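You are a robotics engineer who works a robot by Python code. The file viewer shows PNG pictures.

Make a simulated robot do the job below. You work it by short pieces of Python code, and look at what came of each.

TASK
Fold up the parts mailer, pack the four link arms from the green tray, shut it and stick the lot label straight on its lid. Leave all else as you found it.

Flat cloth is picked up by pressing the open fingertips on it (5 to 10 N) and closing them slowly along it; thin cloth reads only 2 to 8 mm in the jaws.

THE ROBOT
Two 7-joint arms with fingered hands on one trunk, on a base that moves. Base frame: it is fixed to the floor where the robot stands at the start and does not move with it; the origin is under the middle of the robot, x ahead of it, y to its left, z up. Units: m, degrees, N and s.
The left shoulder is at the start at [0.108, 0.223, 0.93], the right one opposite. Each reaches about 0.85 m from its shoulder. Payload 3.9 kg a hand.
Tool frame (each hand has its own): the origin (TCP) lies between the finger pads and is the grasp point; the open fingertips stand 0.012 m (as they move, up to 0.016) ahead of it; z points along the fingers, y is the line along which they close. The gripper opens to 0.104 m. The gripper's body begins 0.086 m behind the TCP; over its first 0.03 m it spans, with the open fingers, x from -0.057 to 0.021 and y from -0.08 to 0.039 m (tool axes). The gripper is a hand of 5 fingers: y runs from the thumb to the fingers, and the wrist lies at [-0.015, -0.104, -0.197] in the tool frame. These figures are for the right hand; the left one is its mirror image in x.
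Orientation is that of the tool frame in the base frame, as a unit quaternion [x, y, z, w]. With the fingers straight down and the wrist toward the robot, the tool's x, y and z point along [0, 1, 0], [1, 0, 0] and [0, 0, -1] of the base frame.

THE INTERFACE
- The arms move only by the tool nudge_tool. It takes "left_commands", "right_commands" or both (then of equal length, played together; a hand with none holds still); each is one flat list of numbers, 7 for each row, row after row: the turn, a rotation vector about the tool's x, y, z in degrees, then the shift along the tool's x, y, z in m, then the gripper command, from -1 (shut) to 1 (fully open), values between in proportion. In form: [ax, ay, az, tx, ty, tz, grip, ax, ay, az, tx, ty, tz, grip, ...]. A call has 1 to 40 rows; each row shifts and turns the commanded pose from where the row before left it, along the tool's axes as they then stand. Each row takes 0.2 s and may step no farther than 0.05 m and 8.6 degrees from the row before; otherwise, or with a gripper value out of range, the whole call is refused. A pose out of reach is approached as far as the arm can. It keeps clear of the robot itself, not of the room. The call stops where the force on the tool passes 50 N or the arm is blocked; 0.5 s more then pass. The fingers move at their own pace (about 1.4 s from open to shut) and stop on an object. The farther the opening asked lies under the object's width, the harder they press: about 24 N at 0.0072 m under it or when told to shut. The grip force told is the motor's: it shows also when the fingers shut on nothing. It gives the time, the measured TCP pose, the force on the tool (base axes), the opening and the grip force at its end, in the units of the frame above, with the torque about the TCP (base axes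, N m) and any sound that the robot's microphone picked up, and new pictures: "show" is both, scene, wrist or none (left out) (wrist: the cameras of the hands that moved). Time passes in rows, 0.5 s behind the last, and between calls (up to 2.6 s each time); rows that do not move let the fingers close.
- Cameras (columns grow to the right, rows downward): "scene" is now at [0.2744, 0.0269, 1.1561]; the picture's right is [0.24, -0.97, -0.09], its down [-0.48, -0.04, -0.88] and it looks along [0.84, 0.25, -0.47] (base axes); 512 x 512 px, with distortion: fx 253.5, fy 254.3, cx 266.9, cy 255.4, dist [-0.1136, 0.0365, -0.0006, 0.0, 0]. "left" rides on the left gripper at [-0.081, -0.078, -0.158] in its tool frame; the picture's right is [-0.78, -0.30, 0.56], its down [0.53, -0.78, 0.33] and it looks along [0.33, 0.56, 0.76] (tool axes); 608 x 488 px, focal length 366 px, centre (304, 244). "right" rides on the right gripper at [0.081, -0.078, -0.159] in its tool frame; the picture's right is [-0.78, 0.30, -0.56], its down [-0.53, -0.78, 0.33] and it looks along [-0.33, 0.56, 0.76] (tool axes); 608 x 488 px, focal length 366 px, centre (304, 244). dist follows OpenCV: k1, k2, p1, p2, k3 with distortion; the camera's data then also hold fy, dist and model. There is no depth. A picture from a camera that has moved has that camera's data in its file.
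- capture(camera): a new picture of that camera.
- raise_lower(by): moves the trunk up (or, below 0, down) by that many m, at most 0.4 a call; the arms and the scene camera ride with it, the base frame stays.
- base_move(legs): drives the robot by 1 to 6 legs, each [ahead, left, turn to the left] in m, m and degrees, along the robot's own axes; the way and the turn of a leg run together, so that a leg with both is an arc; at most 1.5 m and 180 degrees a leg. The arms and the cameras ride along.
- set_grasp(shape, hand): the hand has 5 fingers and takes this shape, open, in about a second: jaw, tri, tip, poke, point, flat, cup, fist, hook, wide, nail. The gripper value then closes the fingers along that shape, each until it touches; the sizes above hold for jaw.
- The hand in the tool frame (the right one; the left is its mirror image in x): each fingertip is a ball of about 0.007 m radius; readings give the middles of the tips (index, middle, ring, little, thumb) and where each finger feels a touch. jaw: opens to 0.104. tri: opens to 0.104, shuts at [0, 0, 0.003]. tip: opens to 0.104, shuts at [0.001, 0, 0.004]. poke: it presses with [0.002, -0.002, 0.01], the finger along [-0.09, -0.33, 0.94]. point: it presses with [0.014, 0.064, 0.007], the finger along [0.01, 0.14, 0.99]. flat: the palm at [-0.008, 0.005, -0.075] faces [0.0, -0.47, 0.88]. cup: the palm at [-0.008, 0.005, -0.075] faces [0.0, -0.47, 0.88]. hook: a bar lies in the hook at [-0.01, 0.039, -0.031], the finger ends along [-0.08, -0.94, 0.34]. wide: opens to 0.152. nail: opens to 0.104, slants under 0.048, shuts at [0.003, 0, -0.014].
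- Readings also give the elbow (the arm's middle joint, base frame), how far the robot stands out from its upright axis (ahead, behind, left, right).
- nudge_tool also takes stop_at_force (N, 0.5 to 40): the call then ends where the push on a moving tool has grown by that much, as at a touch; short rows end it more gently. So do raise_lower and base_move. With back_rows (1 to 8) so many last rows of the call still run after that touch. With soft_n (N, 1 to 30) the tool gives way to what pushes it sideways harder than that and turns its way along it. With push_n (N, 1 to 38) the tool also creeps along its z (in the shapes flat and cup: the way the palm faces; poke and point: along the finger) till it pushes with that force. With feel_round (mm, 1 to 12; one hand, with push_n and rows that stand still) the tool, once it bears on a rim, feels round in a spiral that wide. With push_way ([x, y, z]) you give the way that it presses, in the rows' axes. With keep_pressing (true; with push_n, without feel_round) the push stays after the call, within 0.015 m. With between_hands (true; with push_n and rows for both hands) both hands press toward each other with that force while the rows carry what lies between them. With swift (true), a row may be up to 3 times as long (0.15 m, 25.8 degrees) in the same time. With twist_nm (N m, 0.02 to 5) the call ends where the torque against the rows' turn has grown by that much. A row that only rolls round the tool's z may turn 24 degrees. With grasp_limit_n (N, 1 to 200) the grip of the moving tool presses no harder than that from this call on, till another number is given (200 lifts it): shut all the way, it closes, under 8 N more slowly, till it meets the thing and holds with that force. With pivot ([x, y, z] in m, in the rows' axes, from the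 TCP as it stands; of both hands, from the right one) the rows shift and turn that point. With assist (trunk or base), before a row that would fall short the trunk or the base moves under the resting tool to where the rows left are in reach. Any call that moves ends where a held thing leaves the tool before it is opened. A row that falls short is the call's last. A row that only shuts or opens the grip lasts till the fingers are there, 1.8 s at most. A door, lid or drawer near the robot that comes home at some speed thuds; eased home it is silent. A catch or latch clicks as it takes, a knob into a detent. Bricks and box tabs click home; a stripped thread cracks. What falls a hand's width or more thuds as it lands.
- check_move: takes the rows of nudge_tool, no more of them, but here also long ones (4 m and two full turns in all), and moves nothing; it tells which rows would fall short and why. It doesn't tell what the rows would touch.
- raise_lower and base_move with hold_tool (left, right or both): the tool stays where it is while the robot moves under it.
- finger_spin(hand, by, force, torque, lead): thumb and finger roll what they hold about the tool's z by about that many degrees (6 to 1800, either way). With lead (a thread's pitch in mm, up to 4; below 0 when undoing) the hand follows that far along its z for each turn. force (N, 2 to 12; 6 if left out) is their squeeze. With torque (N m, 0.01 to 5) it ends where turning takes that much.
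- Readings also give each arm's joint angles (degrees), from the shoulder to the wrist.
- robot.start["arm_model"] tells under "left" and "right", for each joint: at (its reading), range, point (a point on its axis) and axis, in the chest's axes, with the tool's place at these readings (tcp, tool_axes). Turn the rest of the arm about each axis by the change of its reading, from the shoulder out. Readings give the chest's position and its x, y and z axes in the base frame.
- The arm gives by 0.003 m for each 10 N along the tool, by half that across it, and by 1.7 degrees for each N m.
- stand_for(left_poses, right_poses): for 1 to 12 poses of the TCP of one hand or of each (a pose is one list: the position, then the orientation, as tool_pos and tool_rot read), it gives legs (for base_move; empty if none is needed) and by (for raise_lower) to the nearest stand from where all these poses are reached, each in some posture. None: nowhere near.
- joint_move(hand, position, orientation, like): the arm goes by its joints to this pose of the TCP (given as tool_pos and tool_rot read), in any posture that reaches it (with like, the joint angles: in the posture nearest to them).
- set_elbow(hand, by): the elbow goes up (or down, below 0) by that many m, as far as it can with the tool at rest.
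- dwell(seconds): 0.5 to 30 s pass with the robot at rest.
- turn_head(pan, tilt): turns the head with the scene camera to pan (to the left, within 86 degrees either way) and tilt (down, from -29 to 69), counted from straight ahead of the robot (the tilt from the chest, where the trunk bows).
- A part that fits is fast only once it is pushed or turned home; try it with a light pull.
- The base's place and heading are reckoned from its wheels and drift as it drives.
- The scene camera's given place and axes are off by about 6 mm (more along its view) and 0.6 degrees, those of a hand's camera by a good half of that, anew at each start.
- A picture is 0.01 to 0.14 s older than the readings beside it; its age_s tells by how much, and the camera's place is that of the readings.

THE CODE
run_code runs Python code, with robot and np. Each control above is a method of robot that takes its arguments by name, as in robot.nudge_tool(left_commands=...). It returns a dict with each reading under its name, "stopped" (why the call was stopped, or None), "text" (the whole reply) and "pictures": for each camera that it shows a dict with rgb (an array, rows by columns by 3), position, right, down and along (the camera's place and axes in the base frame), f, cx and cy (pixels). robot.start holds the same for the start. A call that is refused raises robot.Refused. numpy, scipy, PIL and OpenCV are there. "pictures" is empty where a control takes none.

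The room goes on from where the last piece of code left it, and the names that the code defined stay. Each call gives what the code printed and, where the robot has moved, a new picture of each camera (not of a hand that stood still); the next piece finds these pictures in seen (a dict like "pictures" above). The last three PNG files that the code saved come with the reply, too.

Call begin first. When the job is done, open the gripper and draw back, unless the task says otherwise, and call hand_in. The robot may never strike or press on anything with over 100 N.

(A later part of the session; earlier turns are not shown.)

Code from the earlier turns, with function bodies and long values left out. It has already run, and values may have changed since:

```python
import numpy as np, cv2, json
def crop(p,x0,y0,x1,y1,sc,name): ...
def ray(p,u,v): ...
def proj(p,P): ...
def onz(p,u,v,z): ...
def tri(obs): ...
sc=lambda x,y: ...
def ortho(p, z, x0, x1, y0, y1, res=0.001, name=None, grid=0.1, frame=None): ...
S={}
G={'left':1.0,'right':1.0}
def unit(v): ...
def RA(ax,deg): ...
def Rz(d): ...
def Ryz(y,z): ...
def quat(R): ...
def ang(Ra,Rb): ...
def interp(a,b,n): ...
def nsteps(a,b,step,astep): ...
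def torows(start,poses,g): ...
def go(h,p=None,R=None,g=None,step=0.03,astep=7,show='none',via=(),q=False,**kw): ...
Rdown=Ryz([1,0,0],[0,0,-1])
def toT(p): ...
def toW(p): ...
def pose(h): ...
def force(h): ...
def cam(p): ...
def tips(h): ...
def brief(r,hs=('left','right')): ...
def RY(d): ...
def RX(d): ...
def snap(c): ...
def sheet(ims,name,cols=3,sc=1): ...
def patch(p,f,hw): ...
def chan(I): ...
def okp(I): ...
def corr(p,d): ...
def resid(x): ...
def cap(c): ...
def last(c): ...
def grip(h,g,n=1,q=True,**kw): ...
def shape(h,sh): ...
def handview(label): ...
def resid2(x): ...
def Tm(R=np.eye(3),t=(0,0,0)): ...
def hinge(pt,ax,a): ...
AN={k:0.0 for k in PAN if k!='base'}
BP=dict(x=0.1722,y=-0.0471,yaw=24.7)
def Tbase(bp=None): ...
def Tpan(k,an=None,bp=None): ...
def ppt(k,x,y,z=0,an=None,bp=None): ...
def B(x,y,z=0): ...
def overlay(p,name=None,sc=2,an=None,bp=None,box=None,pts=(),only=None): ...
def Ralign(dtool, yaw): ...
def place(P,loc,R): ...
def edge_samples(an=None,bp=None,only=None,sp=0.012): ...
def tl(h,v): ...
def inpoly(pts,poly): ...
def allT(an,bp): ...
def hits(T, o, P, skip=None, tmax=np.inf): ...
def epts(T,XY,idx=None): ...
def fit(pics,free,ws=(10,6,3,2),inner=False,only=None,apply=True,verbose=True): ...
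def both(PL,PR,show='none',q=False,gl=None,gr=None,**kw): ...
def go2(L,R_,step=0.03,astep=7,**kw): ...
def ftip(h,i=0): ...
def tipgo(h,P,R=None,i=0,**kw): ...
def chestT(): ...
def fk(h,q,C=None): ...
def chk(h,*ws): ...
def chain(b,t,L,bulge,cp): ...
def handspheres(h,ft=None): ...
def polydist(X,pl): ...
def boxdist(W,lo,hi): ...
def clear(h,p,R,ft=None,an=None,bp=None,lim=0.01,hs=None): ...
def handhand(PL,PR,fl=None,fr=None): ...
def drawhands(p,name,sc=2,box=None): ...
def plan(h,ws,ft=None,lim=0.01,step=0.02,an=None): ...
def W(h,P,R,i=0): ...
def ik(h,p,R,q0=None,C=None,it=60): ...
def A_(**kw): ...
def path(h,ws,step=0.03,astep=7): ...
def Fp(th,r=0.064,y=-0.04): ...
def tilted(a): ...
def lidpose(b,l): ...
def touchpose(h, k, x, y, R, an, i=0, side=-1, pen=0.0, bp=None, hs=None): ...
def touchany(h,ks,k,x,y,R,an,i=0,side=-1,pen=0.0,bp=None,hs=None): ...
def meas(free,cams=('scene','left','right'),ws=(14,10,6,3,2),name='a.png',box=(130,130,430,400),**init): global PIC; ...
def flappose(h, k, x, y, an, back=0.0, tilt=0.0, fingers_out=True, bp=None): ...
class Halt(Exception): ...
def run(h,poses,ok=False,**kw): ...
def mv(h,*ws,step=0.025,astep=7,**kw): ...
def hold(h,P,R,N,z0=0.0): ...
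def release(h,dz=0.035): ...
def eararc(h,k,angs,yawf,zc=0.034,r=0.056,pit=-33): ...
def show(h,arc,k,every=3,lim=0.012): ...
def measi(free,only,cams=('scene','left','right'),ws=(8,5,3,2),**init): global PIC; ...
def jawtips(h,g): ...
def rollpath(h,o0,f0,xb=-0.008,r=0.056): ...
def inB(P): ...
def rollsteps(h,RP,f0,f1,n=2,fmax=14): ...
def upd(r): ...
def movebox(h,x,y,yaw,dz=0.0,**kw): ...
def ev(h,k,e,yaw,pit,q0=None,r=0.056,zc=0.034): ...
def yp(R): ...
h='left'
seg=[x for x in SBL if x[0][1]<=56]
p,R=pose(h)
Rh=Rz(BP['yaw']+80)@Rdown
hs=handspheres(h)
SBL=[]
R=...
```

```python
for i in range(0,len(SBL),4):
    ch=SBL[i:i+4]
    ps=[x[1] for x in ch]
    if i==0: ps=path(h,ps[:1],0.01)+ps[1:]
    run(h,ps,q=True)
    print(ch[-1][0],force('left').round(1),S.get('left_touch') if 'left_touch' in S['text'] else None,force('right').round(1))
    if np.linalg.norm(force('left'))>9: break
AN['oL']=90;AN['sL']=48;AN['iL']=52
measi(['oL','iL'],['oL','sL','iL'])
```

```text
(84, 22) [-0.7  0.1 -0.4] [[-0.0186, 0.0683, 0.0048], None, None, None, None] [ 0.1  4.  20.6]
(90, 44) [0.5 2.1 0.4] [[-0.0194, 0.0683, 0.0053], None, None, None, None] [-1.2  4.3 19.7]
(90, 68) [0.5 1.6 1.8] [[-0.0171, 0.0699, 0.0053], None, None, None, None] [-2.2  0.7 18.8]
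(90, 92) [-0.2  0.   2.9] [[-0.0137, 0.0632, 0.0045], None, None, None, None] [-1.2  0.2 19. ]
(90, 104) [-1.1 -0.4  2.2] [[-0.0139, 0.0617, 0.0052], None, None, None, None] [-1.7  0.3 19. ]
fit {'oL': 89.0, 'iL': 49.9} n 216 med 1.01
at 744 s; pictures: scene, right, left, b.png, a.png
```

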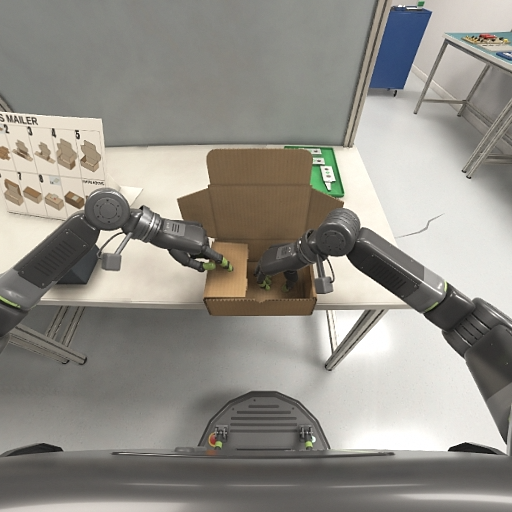

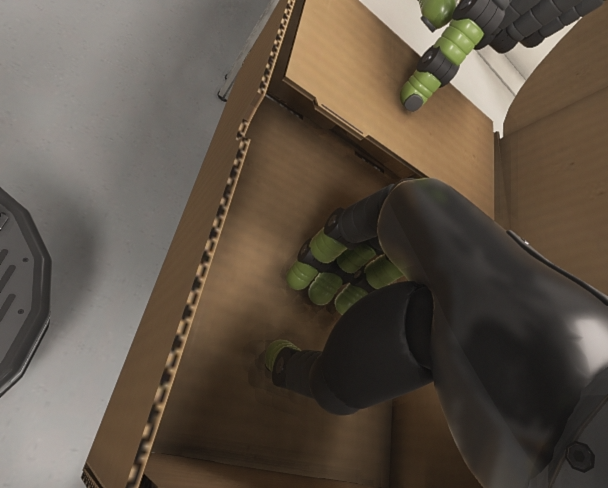

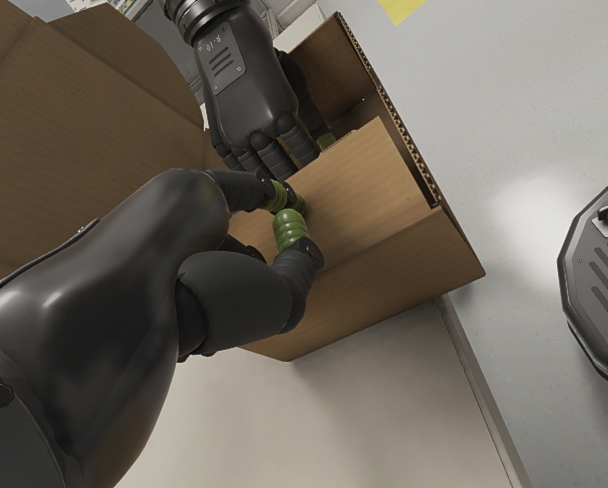

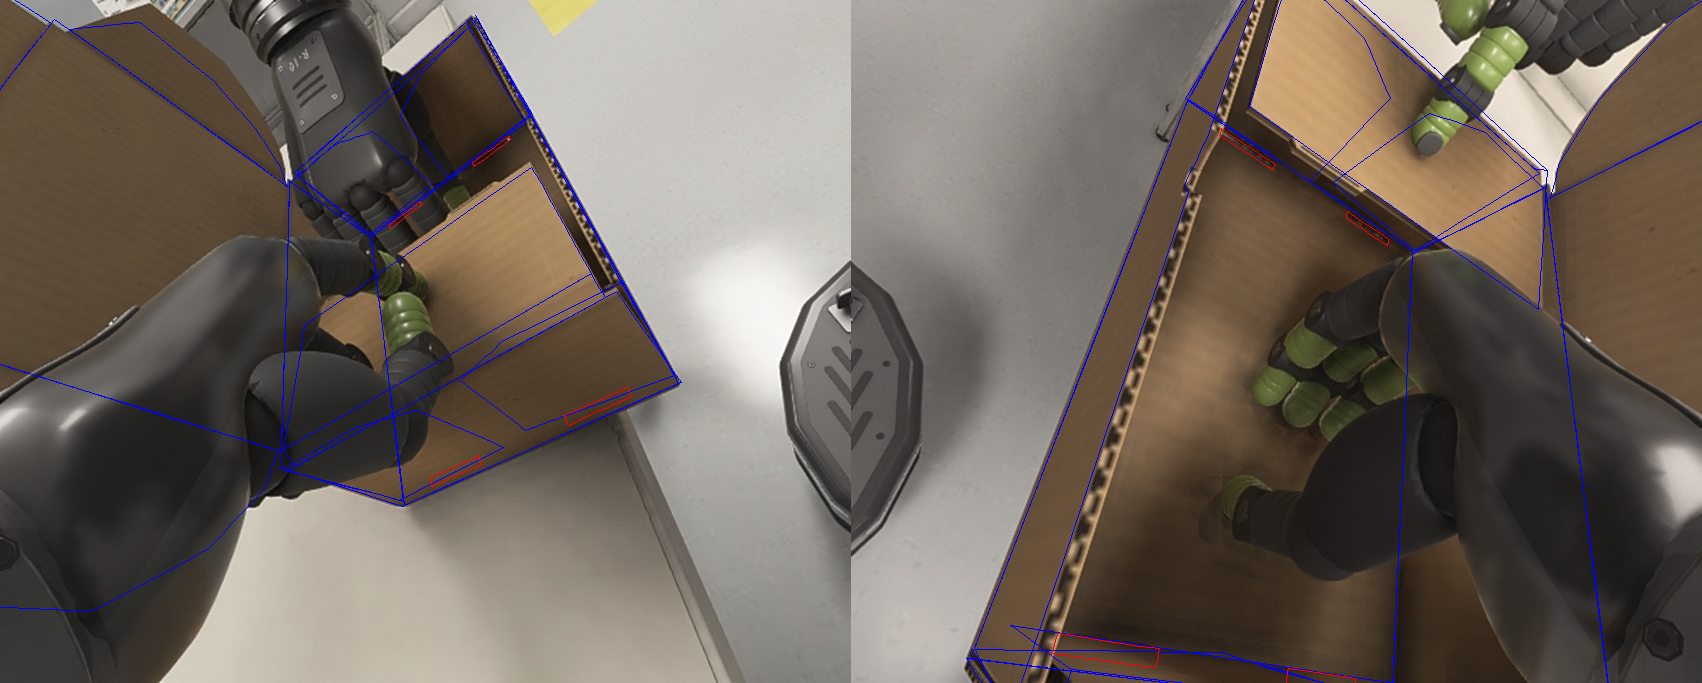

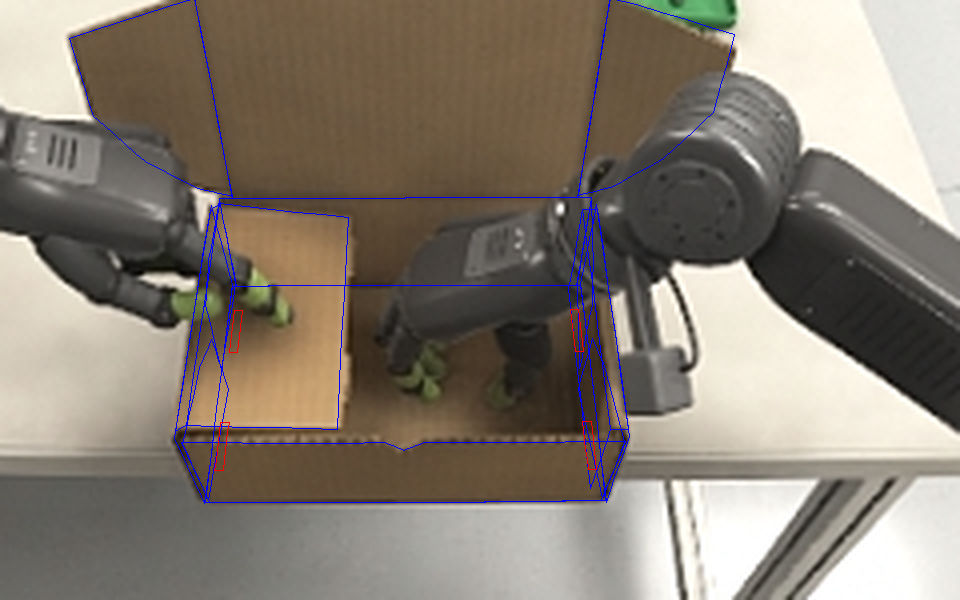

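```python
bk=[x[1] for x in SBL if x[0][0]==90 and 50<=x[0][1]<=98][::-1]
run(h,bk,q=True)
p,R=pose(h)
mv(h,(p+[0,0.03,0.02],R),(p+[-0.005,0.08,0.06],R),step=0.012,q=True)
print(force(h),'left_touch' in S['text'],pose(h)[0])
AN['sL']=30;AN['iL']=30
measi(['oL','iL'],['oL','sL','iL'],oL=68,ws=(14,8,5,3,2))
print(clear(h,*pose(h),jawtips(h,1),lim=0.05))
```

```text
[-0.1621 -0.2715  0.5   ] False [0.0445 0.0836 0.1588]
fit {'oL': 66.4, 'iL': 28.2} n 235 med 0.75
{'dL': ('lit3', 42)}
at 750 s; pictures: scene, left, b.png, a.png
```

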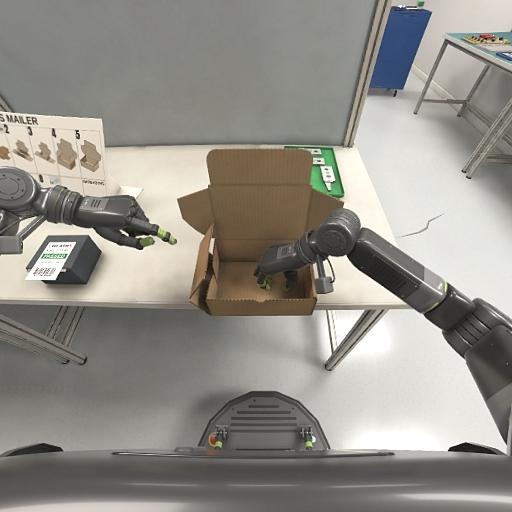

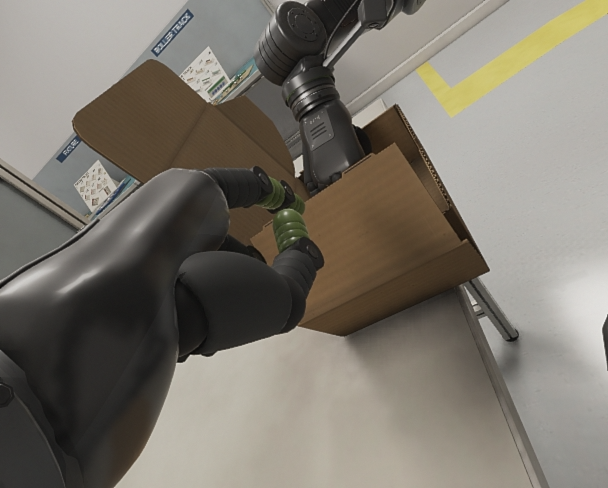

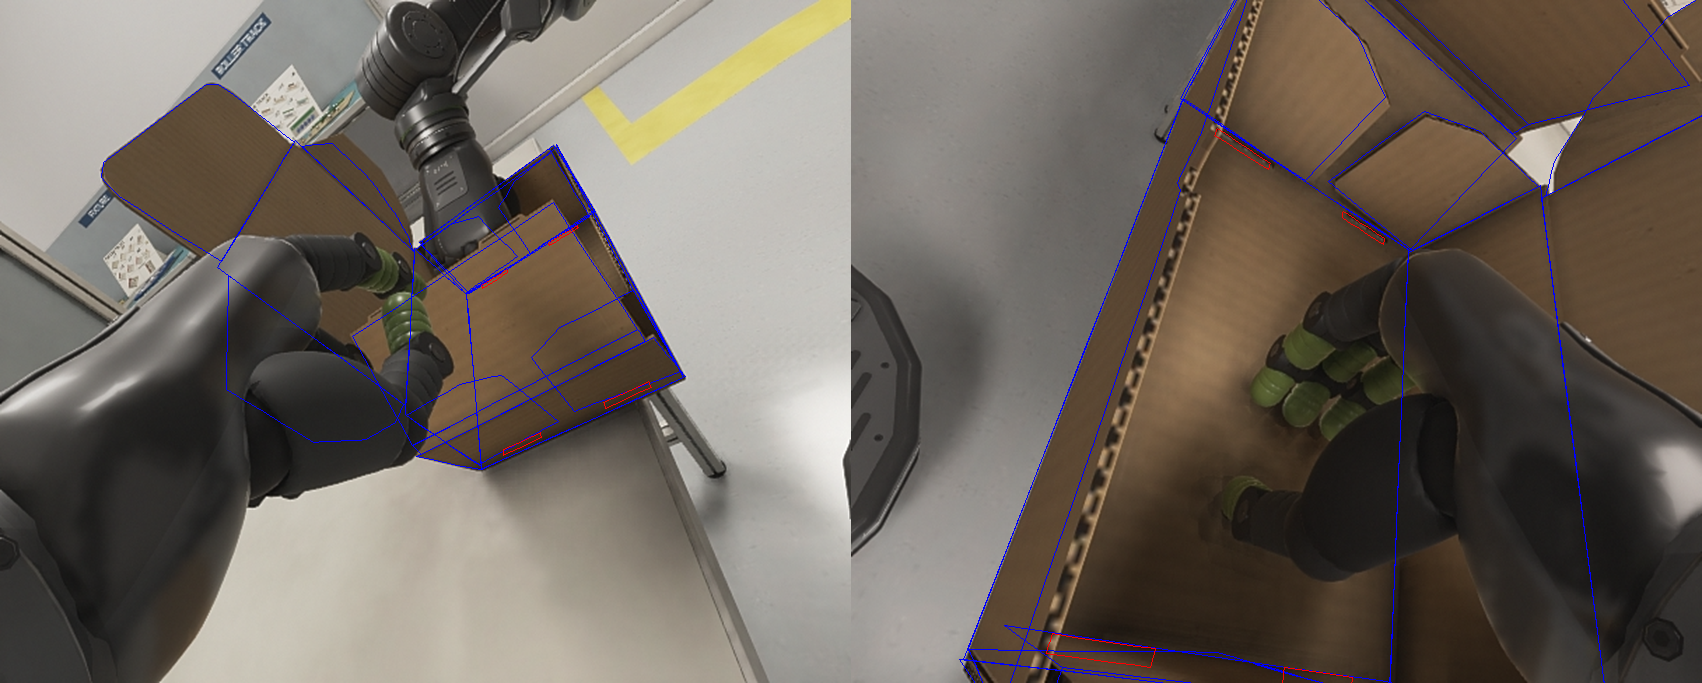

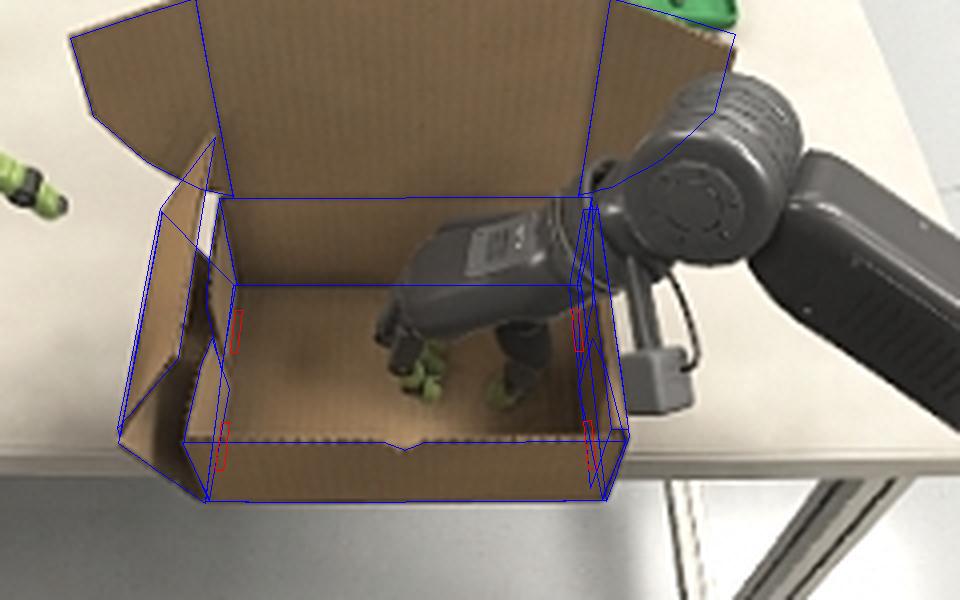

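```python
shape(h,'jaw'); grip(h,0.9,3)
RP=rollpath(h,66,58)
q=None
for j,(e,w,g,an) in enumerate(RP):
    q,er,a,_=ik(h,*w,q); ft=jawtips(h,g)
    if j%3==0 or j==len(RP)-1: print(np.round(e),w[0].round(3),round(g,2),q.round().astype(int),round(er,3),clear(h,*w,ft,an=an,lim=0.012),handhand(w,pose('right'),ft))
w=RP[0][1]
plan(h,[(w[0]+[0,0.025,0.015],w[1]),w],lim=0.015)
```

```text
[66. 58.] [0.039 0.034 0.118] 0.9 [ 34  54 -30 101 117 -73 -64] 0.0 {'iL': ('mid3', 1)} ('mid3', 'palm', 122)
[78. 60.] [0.04  0.005 0.119] 0.9 [ 38  51 -34 105 111 -72 -57] 0.0 {'iL': ('mid3', 1)} ('mid3', 'palm', 93)
[90. 62.] [ 0.04  -0.023  0.115] 0.86 [ 42  48 -39 107 103 -71 -50] 0.0 {'iL': ('mid3', 1)} ('mid3', 'palm', 63)
[90 74] [ 0.04  -0.034  0.11 ] 0.65 [ 45  46 -42 108  98 -73 -45] 0.0 {'iL': ('mid3', 1)} ('ind3', 'palm', 52)
[90 86] [ 0.04  -0.042  0.102] 0.52 [ 48  44 -46 108  93 -74 -40] 0.0 {'iL': ('mid3', 1)} ('mid2', 'palm', 43)
[90 98] [ 0.04  -0.047  0.094] 0.41 [ 50  42 -49 109  89 -77 -37] 0.0 {'iL': ('mid3', 1)} ('mid2', 'palm', 34)
[ 90 110] [ 0.04  -0.051  0.083] 0.26 [ 51  40 -51 108  86 -78 -35] 0.0 {'oL': ('th3', 8), 'sL': ('th3', 9), 'iL': ('mid3', 1)} ('mid2', 'palm', 30)
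[ 90 122] [ 0.04  -0.052  0.071] 0.09 [ 50  40 -51 108  85 -77 -36] 0.0 {'eFL': ('th3', 9), 'oL': ('th3', 2), 'sL': ('th3', 8), 'iL': ('ind3', 1)} ('mid1', 'palm', 28)
[ 90 134] [ 0.04 -0.05  0.06] -0.01 [ 49  41 -52 107  84 -76 -38] 0.0 {'eFL': ('th3', 9), 'oL': ('th3', 2), 'sL': ('th2', 9), 'iL': ('ind3', 1)} ('mid2', 'ind1', 29)
[ 90 146] [ 0.04  -0.046  0.05 ] -0.15 [ 48  41 -52 107  84 -75 -39] 0.0 {'eFL': ('th3', 9), 'oL': ('th3', 2), 'sL': ('th2', 11), 'iL': ('ind3', 1)} ('mid2', 'ind1', 32)
[ 90 158] [ 0.04  -0.041  0.042] -0.33 [ 47  42 -52 106  84 -74 -40] 0.0 {'eFL': ('th3', 9), 'oL': ('th3', 2), 'sL': ('th1', 10), 'iL': ('mid3', 1)} ('mid1', 'ind1', 36)
[ 90 170] [ 0.04  -0.036  0.035] -0.53 [ 46  42 -52 106  84 -73 -41] 0.0 {'eFL': ('th3', 9), 'eBL': ('th3', 12), 'oL': ('th3', 2), 'sL': ('th1', 11), 'iL': ('mid3', 1)} ('mid1', 'ind1', 41)
[ 90 180] [ 0.04  -0.031  0.032] -0.71 [ 45  43 -52 105  85 -73 -42] 0.0 {'eFL': ('ind3', 5), 'eBL': ('mid3', 11), 'oL': ('th3', 2), 'sL': ('lit1', 12), 'iL': ('mid3', 1)} ('mid1', 'ind1', 48)
[0.039 0.059 0.133] [ 34  56 -28 100 120 -76 -66] e0.000 {} ('mid3', 'palm', 149)
[0.039 0.034 0.118] [ 34  54 -30 101 117 -73 -64] e0.000 {'iL': ('mid3', 1)} ('mid3', 'palm', 120)
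at 752 s; pictures: scene
```

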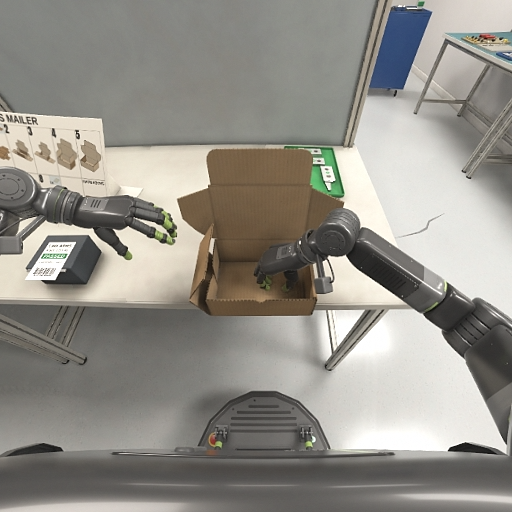

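```python
w=RP[0][1]
mv(h,(w[0]+[0,0.025,0.015],w[1]),w,step=0.012,q=True)
r=rollsteps(h,RP,58.1,130,n=2)
AN['oL']=90;AN['sL']=62;AN['iL']=66
PIC={c:cap(c) for c in ['scene','left','right']}
sheet([overlay(PIC['left'],None,1.4),overlay(PIC['right'],None,1.4)],'b.png',2)
```

```text
59.333333333333336 F [ 0.   0.2 -0.7] w 0.0974 ff 0.1 [0.0032 0.1035 0.1364] [-0.0073  0.2102  0.094 ] [] None
60.666666666666664 F [-0.4 -0.3  1.6] w 0.0974 ff 0.0 [0.0043 0.0839 0.1306] [-0.008   0.1908  0.0931] [] None
62.0 F [0.6 0.2 1.2] w 0.0949 ff 0.0 [0.003  0.0666 0.1208] [-0.0071  0.1728  0.0885] [] None
70 F [-0.4  0.1  0.3] w 0.0876 ff 0.1 [0.0027 0.0627 0.1192] [-0.0079  0.162   0.0961] [] None
78 F [-0.8 -1.3  0.2] w 0.0824 ff 0.0 [0.0016 0.0583 0.1106] [-0.0084  0.1541  0.0924] [] None
86 F [-0.   0.7  1.1] w 0.0786 ff 0.0 [0.0037 0.0534 0.1011] [-0.0078  0.1447  0.0899] [] None
94 F [-0.6  0.5  0.4] w 0.0762 ff 0.2 [0.0028 0.0528 0.0932] [-0.0076  0.143   0.0875] [] None
102 F [-0.8 -0.   1.3] w 0.0720 ff 0.0 [0.0037 0.0532 0.0842] [-0.0073  0.1373  0.0837] [] None
110 F [0.7 0.3 1. ] w 0.0656 ff 0.0 [0.0028 0.0519 0.0773] [-0.0082  0.1322  0.0779] [] None
118 F [-0.  -0.6  1.5] w 0.0606 ff 0.1 [-0.0011  0.0523  0.068 ] [-0.011   0.1281  0.068 ] [] None
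126 F [-0.9  3.2  4.9] w 0.0483 ff 2.6 [0.0056 0.0597 0.0634] [-0.0055  0.1238  0.0642] [] None
130 F [0.2 0.7 0.5] w 0.0529 ff 0.0 [0.0026 0.0561 0.0553] [-0.0094  0.1245  0.0566] [] None
at 766 s; pictures: scene, left, b.png
```

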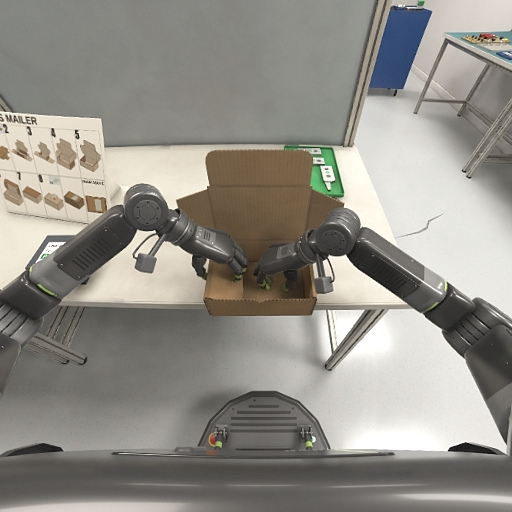

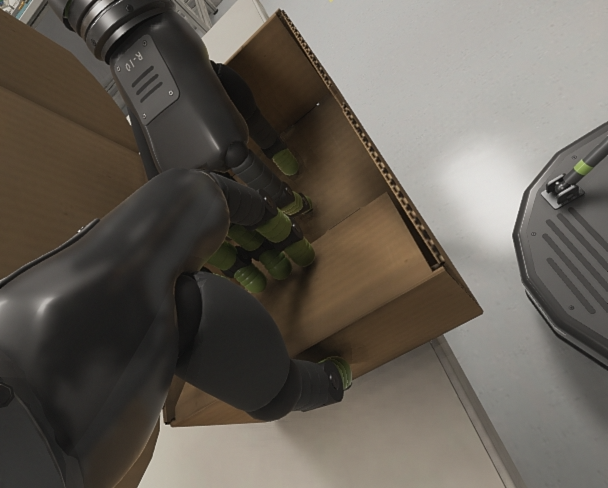

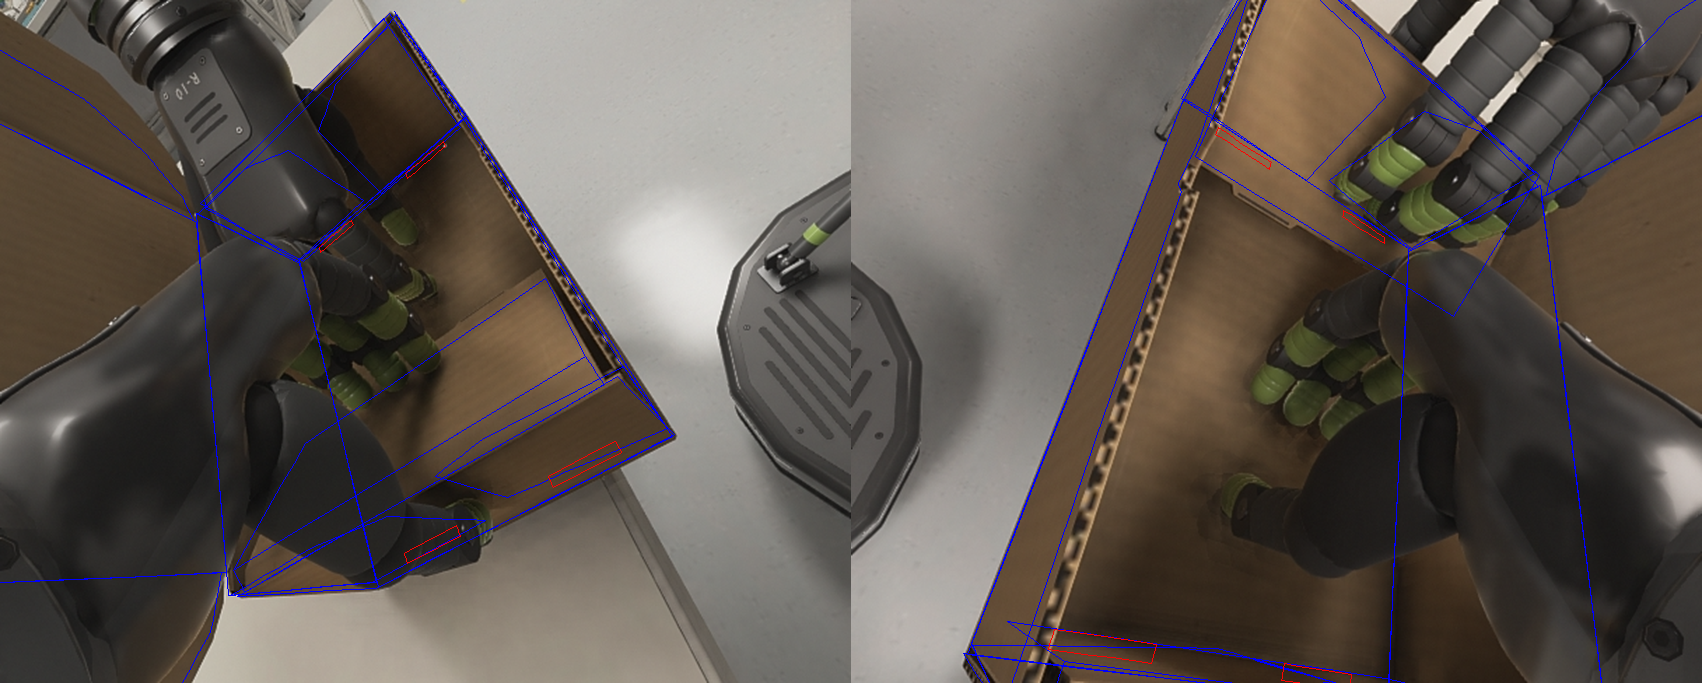

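```python
r=rollsteps(h,RP,130,180,n=2)
AN['oL']=90;AN['sL']=80;AN['iL']=98
PIC={c:cap(c) for c in ['scene','left','right']}
sheet([overlay(PIC['left'],None,1.4),overlay(PIC['right'],None,1.4)],'b.png',2)
crop(PIC['right'],200,0,520,240,4,'a.png')
```

```text
138 F [0.5 0.5 2. ] w 0.0458 ff 3.8 [0.0026 0.0628 0.0493] [-0.0087  0.1239  0.0507] [] None
146 F [ 0.4 -1.   3.3] w 0.0436 ff 0.0 [0.0024 0.0669 0.0435] [-0.0082  0.1267  0.0448] [] None
154 F [-0.5  2.6  3.7] w 0.0382 ff 6.5 [0.0029 0.0728 0.0365] [-0.008   0.1238  0.0366] [] None
162 F [-0.7  6.   4.2] w 0.0301 ff 5.1 [0.0051 0.0846 0.035 ] [-0.0076  0.1219  0.0358] [] None
170 F [0.1 5.8 7. ] w 0.0269 ff 14.0 [0.003  0.0857 0.0331] [-0.0069  0.1206  0.0344] [] None
178 F [ 0.5 -0.  15.4] w 0.0258 ff 23.9 [0.0019 0.0879 0.033 ] [-0.0091  0.1229  0.033 ] [] None
at 772 s; pictures: scene, left, b.png, a.png
```

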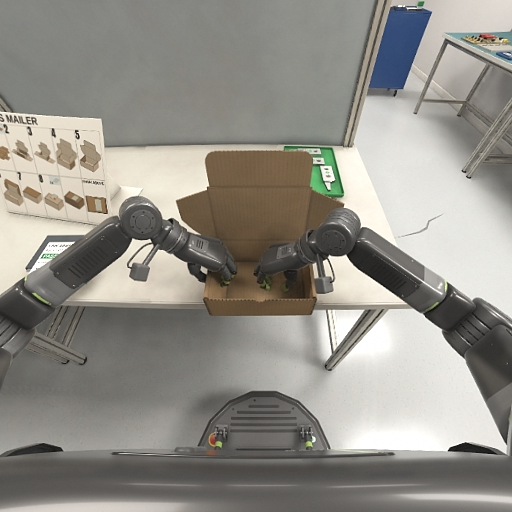

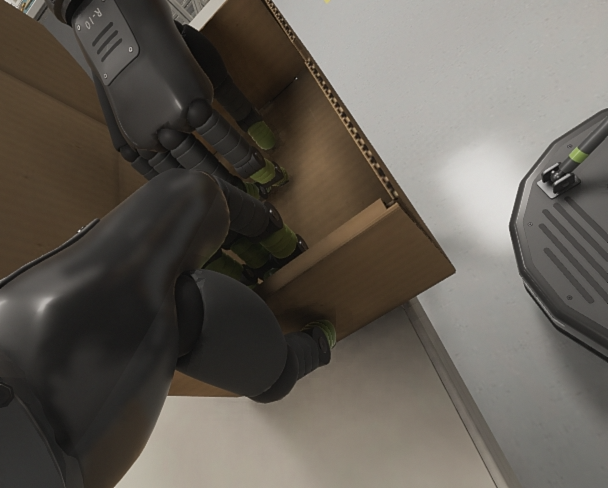

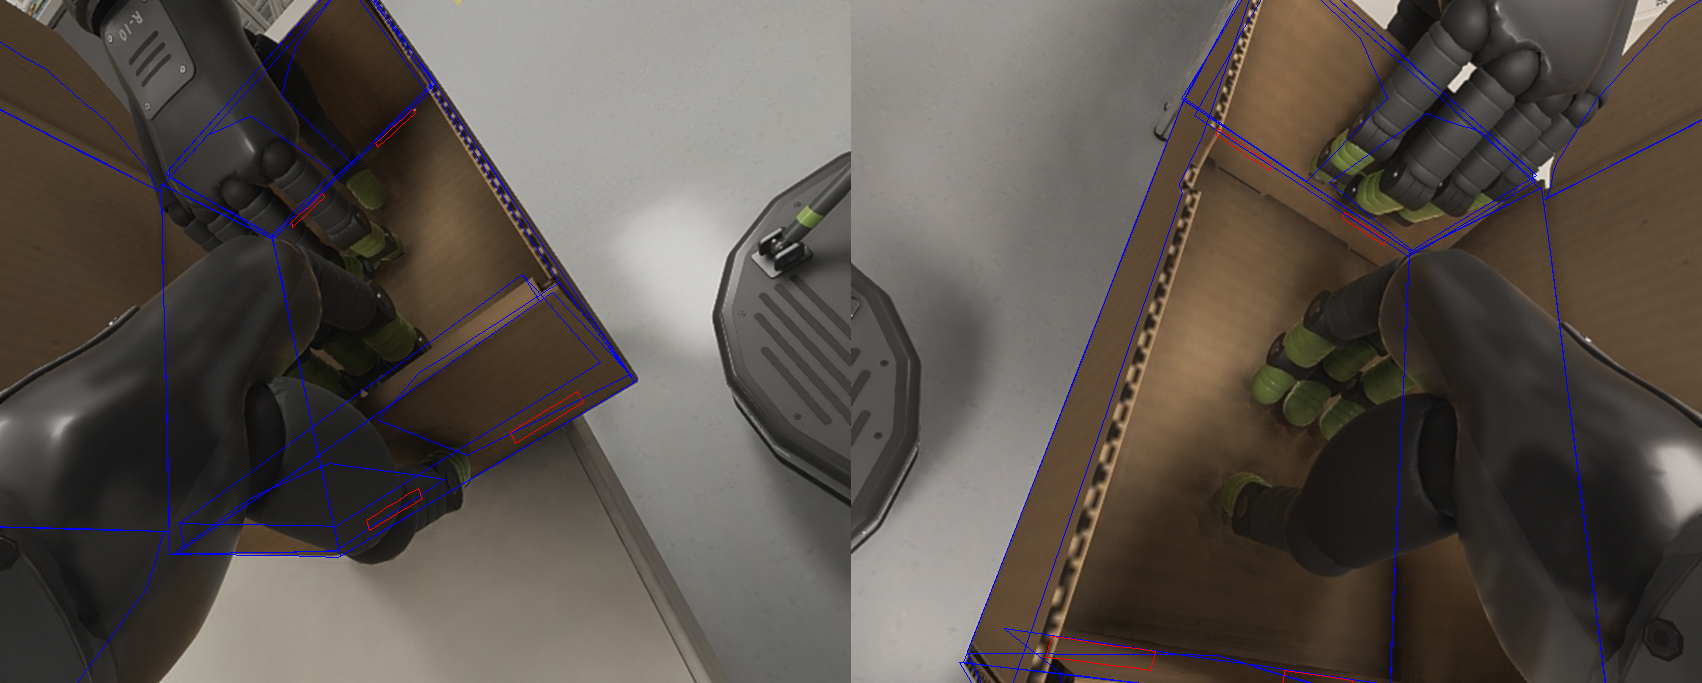

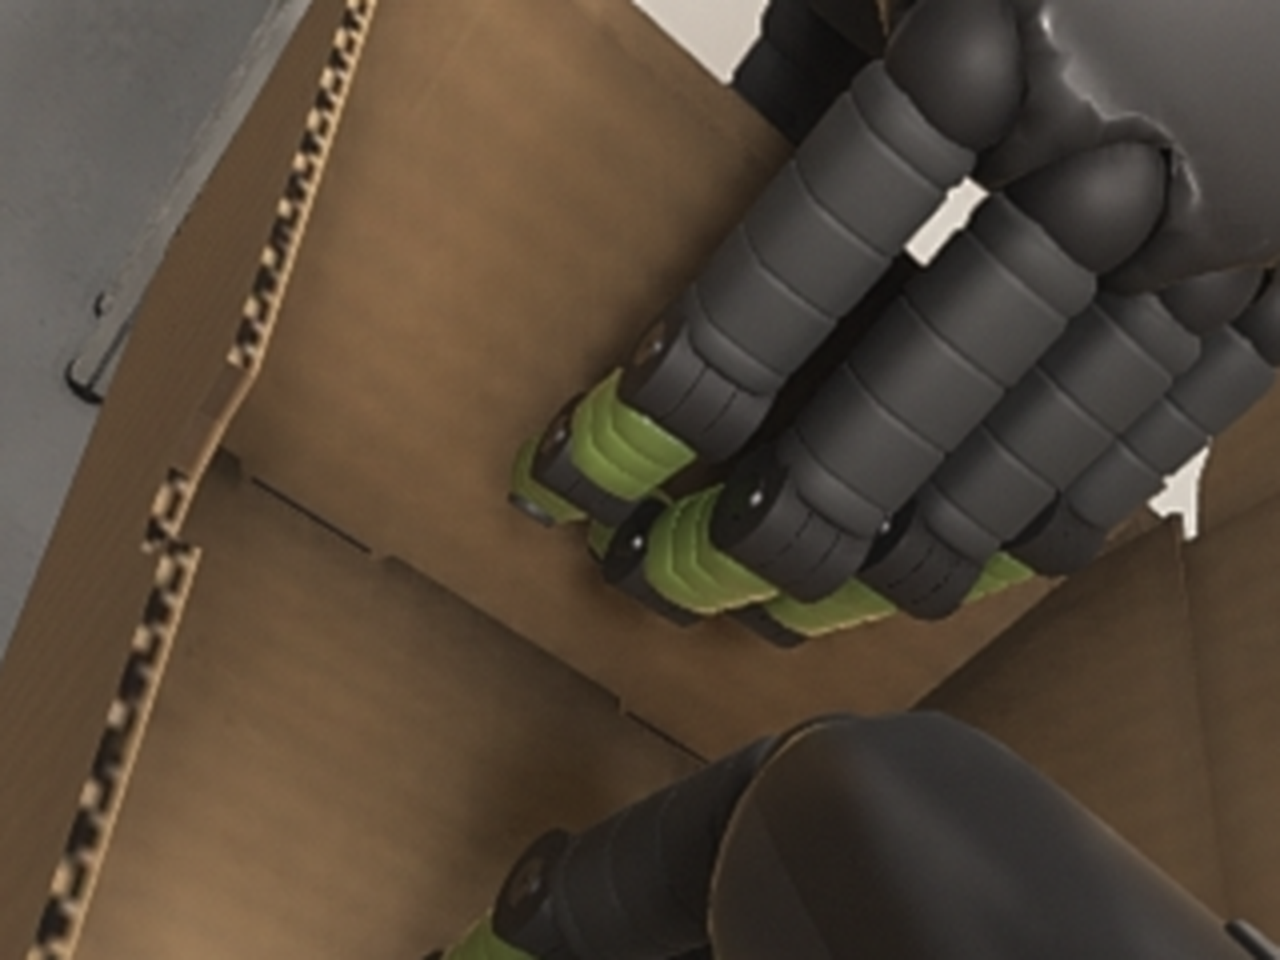

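```python
for k in range(5):
    r=upd(robot.nudge_tool(left_commands=[0,0,0,0,0,-0.002,G[h]]*1+[0,0,0,0,0,0,G[h]]*1,show='none'))
    tb=inB(tips(h))
    print(k,'F',force(h).round(1),'w %.4f ff %.1f'%(S[h+'_gripper_width'],S[h+'_finger_force']),tb[1].round(4),tb[4].round(4),G[h])
    if force(h)[2]<1 : break
crop(cap('right'),200,0,520,240,4,'a.png')
```

```text
0 F [ 0.7  1.4 13.8] w 0.0256 ff 23.9 [0.0021 0.0895 0.0328] [-0.009   0.123   0.0329] -0.6740978972704139
1 F [ 1.7 -0.5  9.4] w 0.0249 ff 23.8 [0.0025 0.0895 0.0343] [-0.0085  0.123   0.0344] -0.6740978972704139
2 F [ 2.6 -0.7  6.1] w 0.0249 ff 24.0 [0.0024 0.0897 0.0346] [-0.0086  0.1232  0.0349] -0.6740978972704139
3 F [ 2.9 -2.8  4.1] w 0.0247 ff 23.8 [0.0033 0.0896 0.0329] [-0.0077  0.1231  0.0332] -0.6740978972704139
4 F [ 2.9 -0.4  0. ] w 0.0220 ff 20.6 [0.0027 0.0907 0.0332] [-0.0085  0.1219  0.0324] -0.6740978972704139
at 775 s; pictures: scene, left, a.png
```

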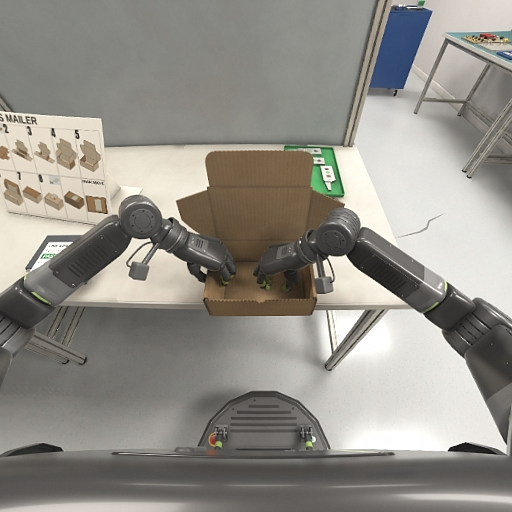

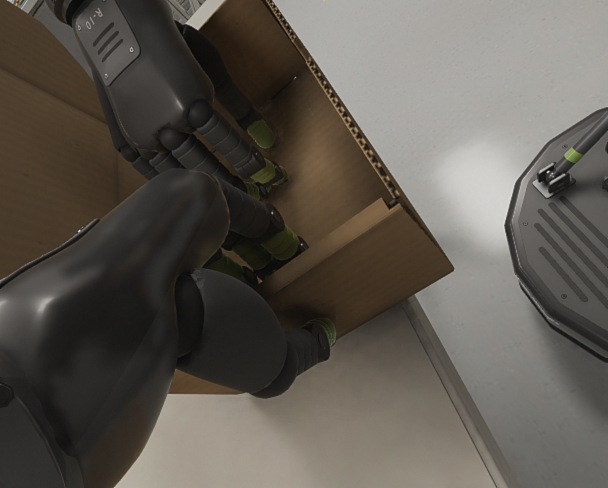

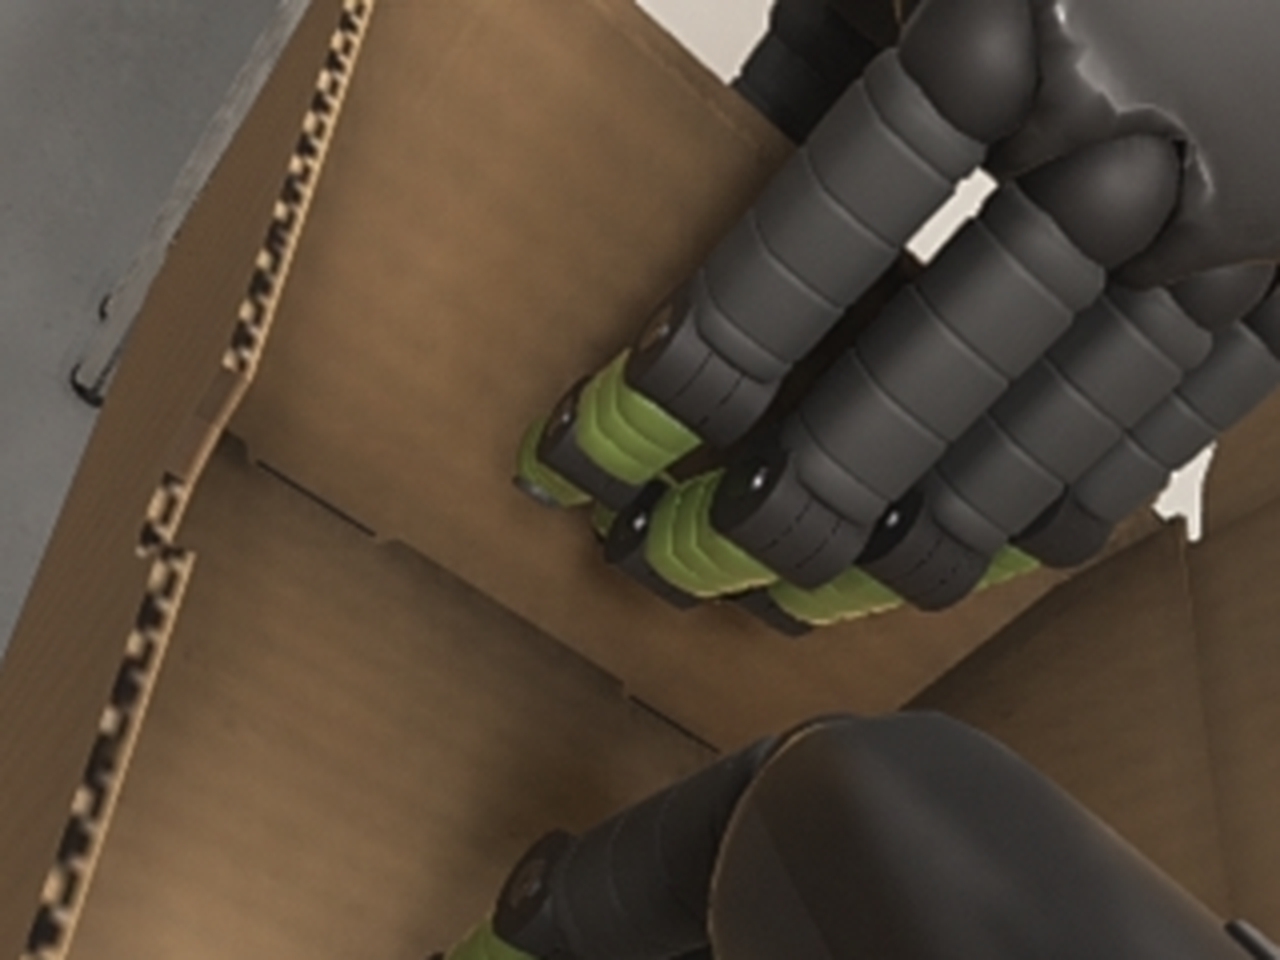

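```python
for k in range(7):
    G[h]=max(-0.92,G[h]-0.045)
    fz=force(h)[2]; dz=-np.clip((fz+1.5)*0.0005,-0.001,0.002)
    r=upd(robot.nudge_tool(left_commands=[0,0,0,0,-0.0012 if k<5 else 0,dz,G[h]]+[0,0,0,0,0,0,G[h]]*2,show='none'))
    tb=inB(tips(h))
    print(k,'F',force(h).round(1),'w %.4f ff %.1f'%(S[h+'_gripper_width'],S[h+'_finger_force']),tb[1].round(4),tb[4].round(4),round(G[h],2))
    if 'heard' in r or S[h+'_gripper_width']<0.0085: break
crop(cap('right'),200,0,520,240,4,'a.png')
```

```text
0 F [ 1.1 -1.5  0.4] w 0.0182 ff 15.1 [0.0037 0.0923 0.033 ] [-0.0086  0.1223  0.0338] -0.72
1 F [ 1.3 -2.8  0.9] w 0.0162 ff 15.3 [0.0027 0.0935 0.0339] [-0.0082  0.1233  0.0338] -0.76
2 F [ 1.5 -2.5  0.3] w 0.0142 ff 17.1 [0.0016 0.1001 0.0343] [-0.0101  0.1244  0.0355] -0.81
3 F [ 1.4 -3.7  0.1] w 0.0118 ff 15.1 [0.0031 0.1005 0.0356] [-0.0092  0.1234  0.034 ] -0.85
4 F [ 0.3 -0.9 -0.2] w 0.0095 ff 16.4 [0.0019 0.1047 0.0368] [-0.0081  0.1229  0.0361] -0.9
5 F [ 0.9 -0.1 -0.5] w 0.0072 ff 13.6 [0.0009 0.1044 0.0374] [-0.0093  0.1242  0.0368] -0.92
at 782 s; pictures: scene, left, a.png
```

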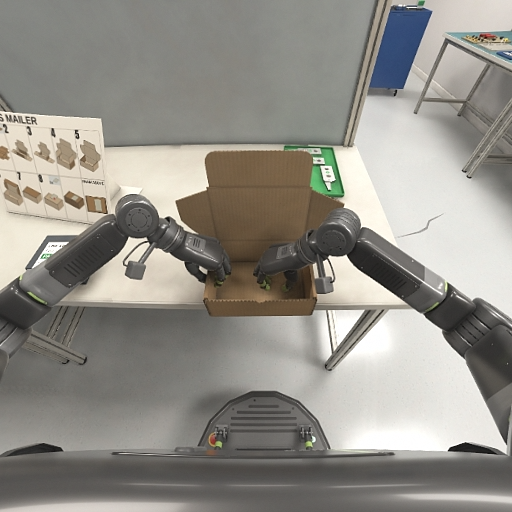

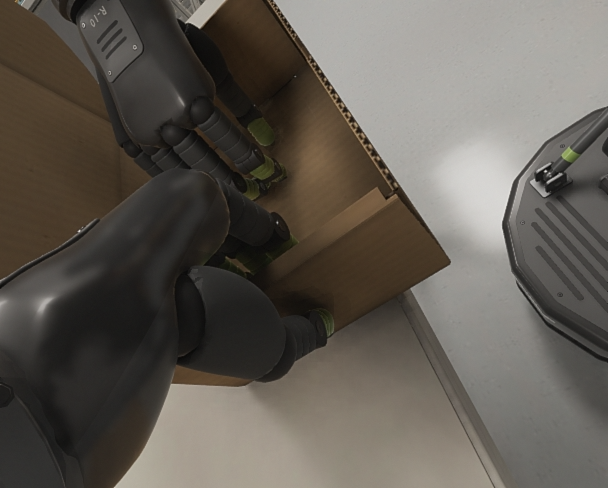

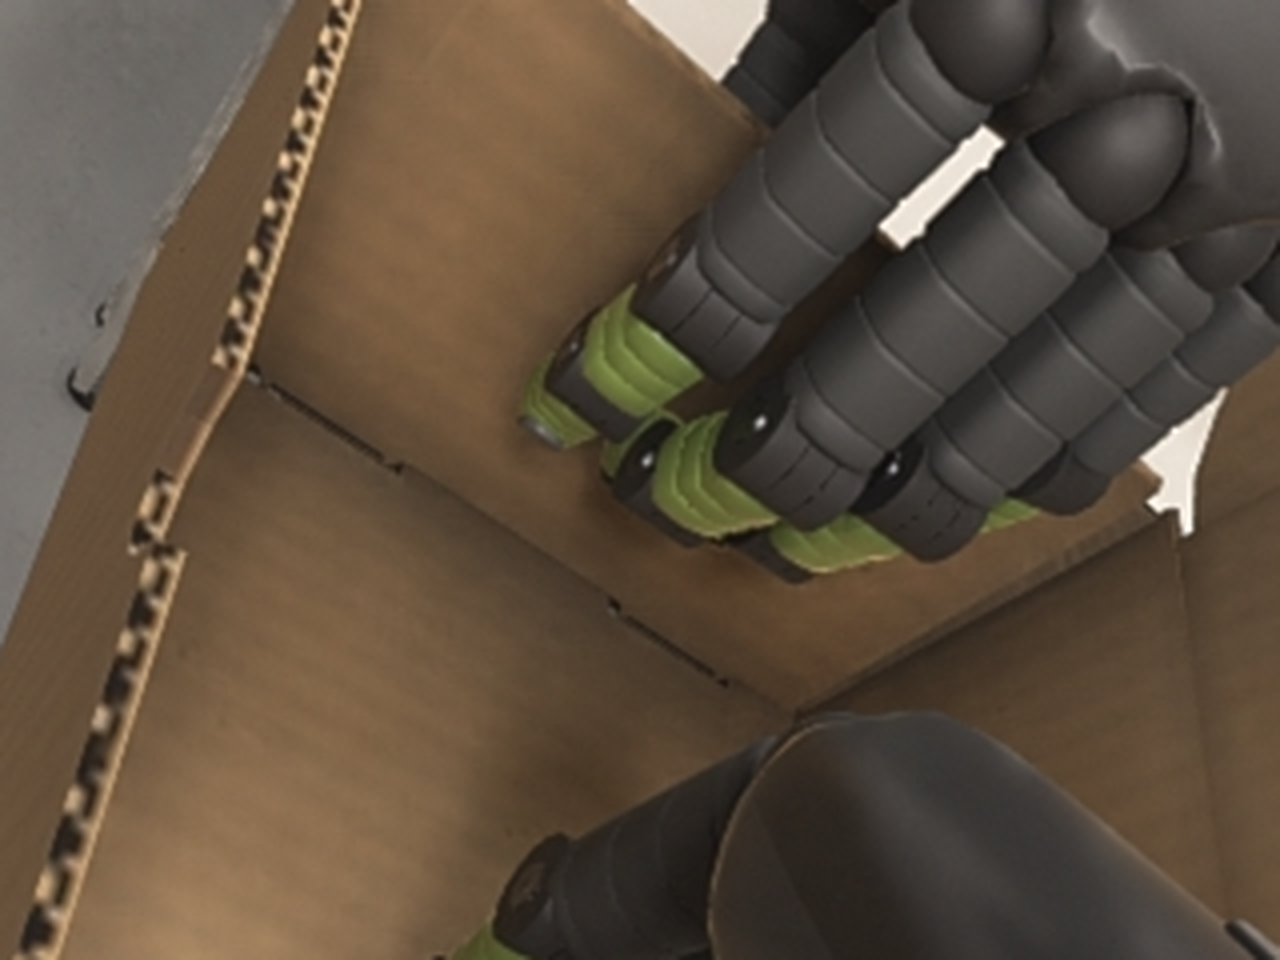

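```python
AN['sL']=78;AN['iL']=102
release('right',0.03)
p,R=pose('right')
ws=[(B(-0.012,-0.036,0.13),R),(B(-0.09,-0.12,0.17),Rz(60)@RY(-10)@Rdown)]
plan('right',ws,lim=0.015)
mv('right',*ws,q=True)
shape('right','point'); grip('right',1,2)
p,R=pose('left')
mv('left',(p+[0.036,0,0],R),step=0.004)
meas(['x','y','yaw','F','B'],x=0.083)
```

```text
[ 0.039 -0.179  0.133] [ 56  30 -50 113  76 -82 -13] e0.000 {} ('palm', 'ind2', 68)
[-0.038 -0.264  0.173] [ 40  56 -32 143  74 -72  11] e0.000 {} ('palm', 'ind2', 177)
t=791 stop=None
  l p=[ 0.0745 -0.0299  0.0449] F=[ 0.6 -0.3 -0.5] w=0.0062 ff=9.8 q=[49, 40, -51, 99, 86, -76, -45]
  | left_touch: [[-0.0069, 0.0063, 0.0032], [0.0112, 0.0047, 0.0033], -, [0.0426, 0.004, -0.0119], [0.0007, -0.0045, 0.0025]]
   err mm [-1.8525 -1.1597  0.3   ] deg 0.0
fit {'x': 0.0885, 'y': -0.1442, 'yaw': 2.8, 'F': 87.4, 'B': 84.1} n 433 med 0.65
at 791 s; pictures: scene, right, left, a.png
```

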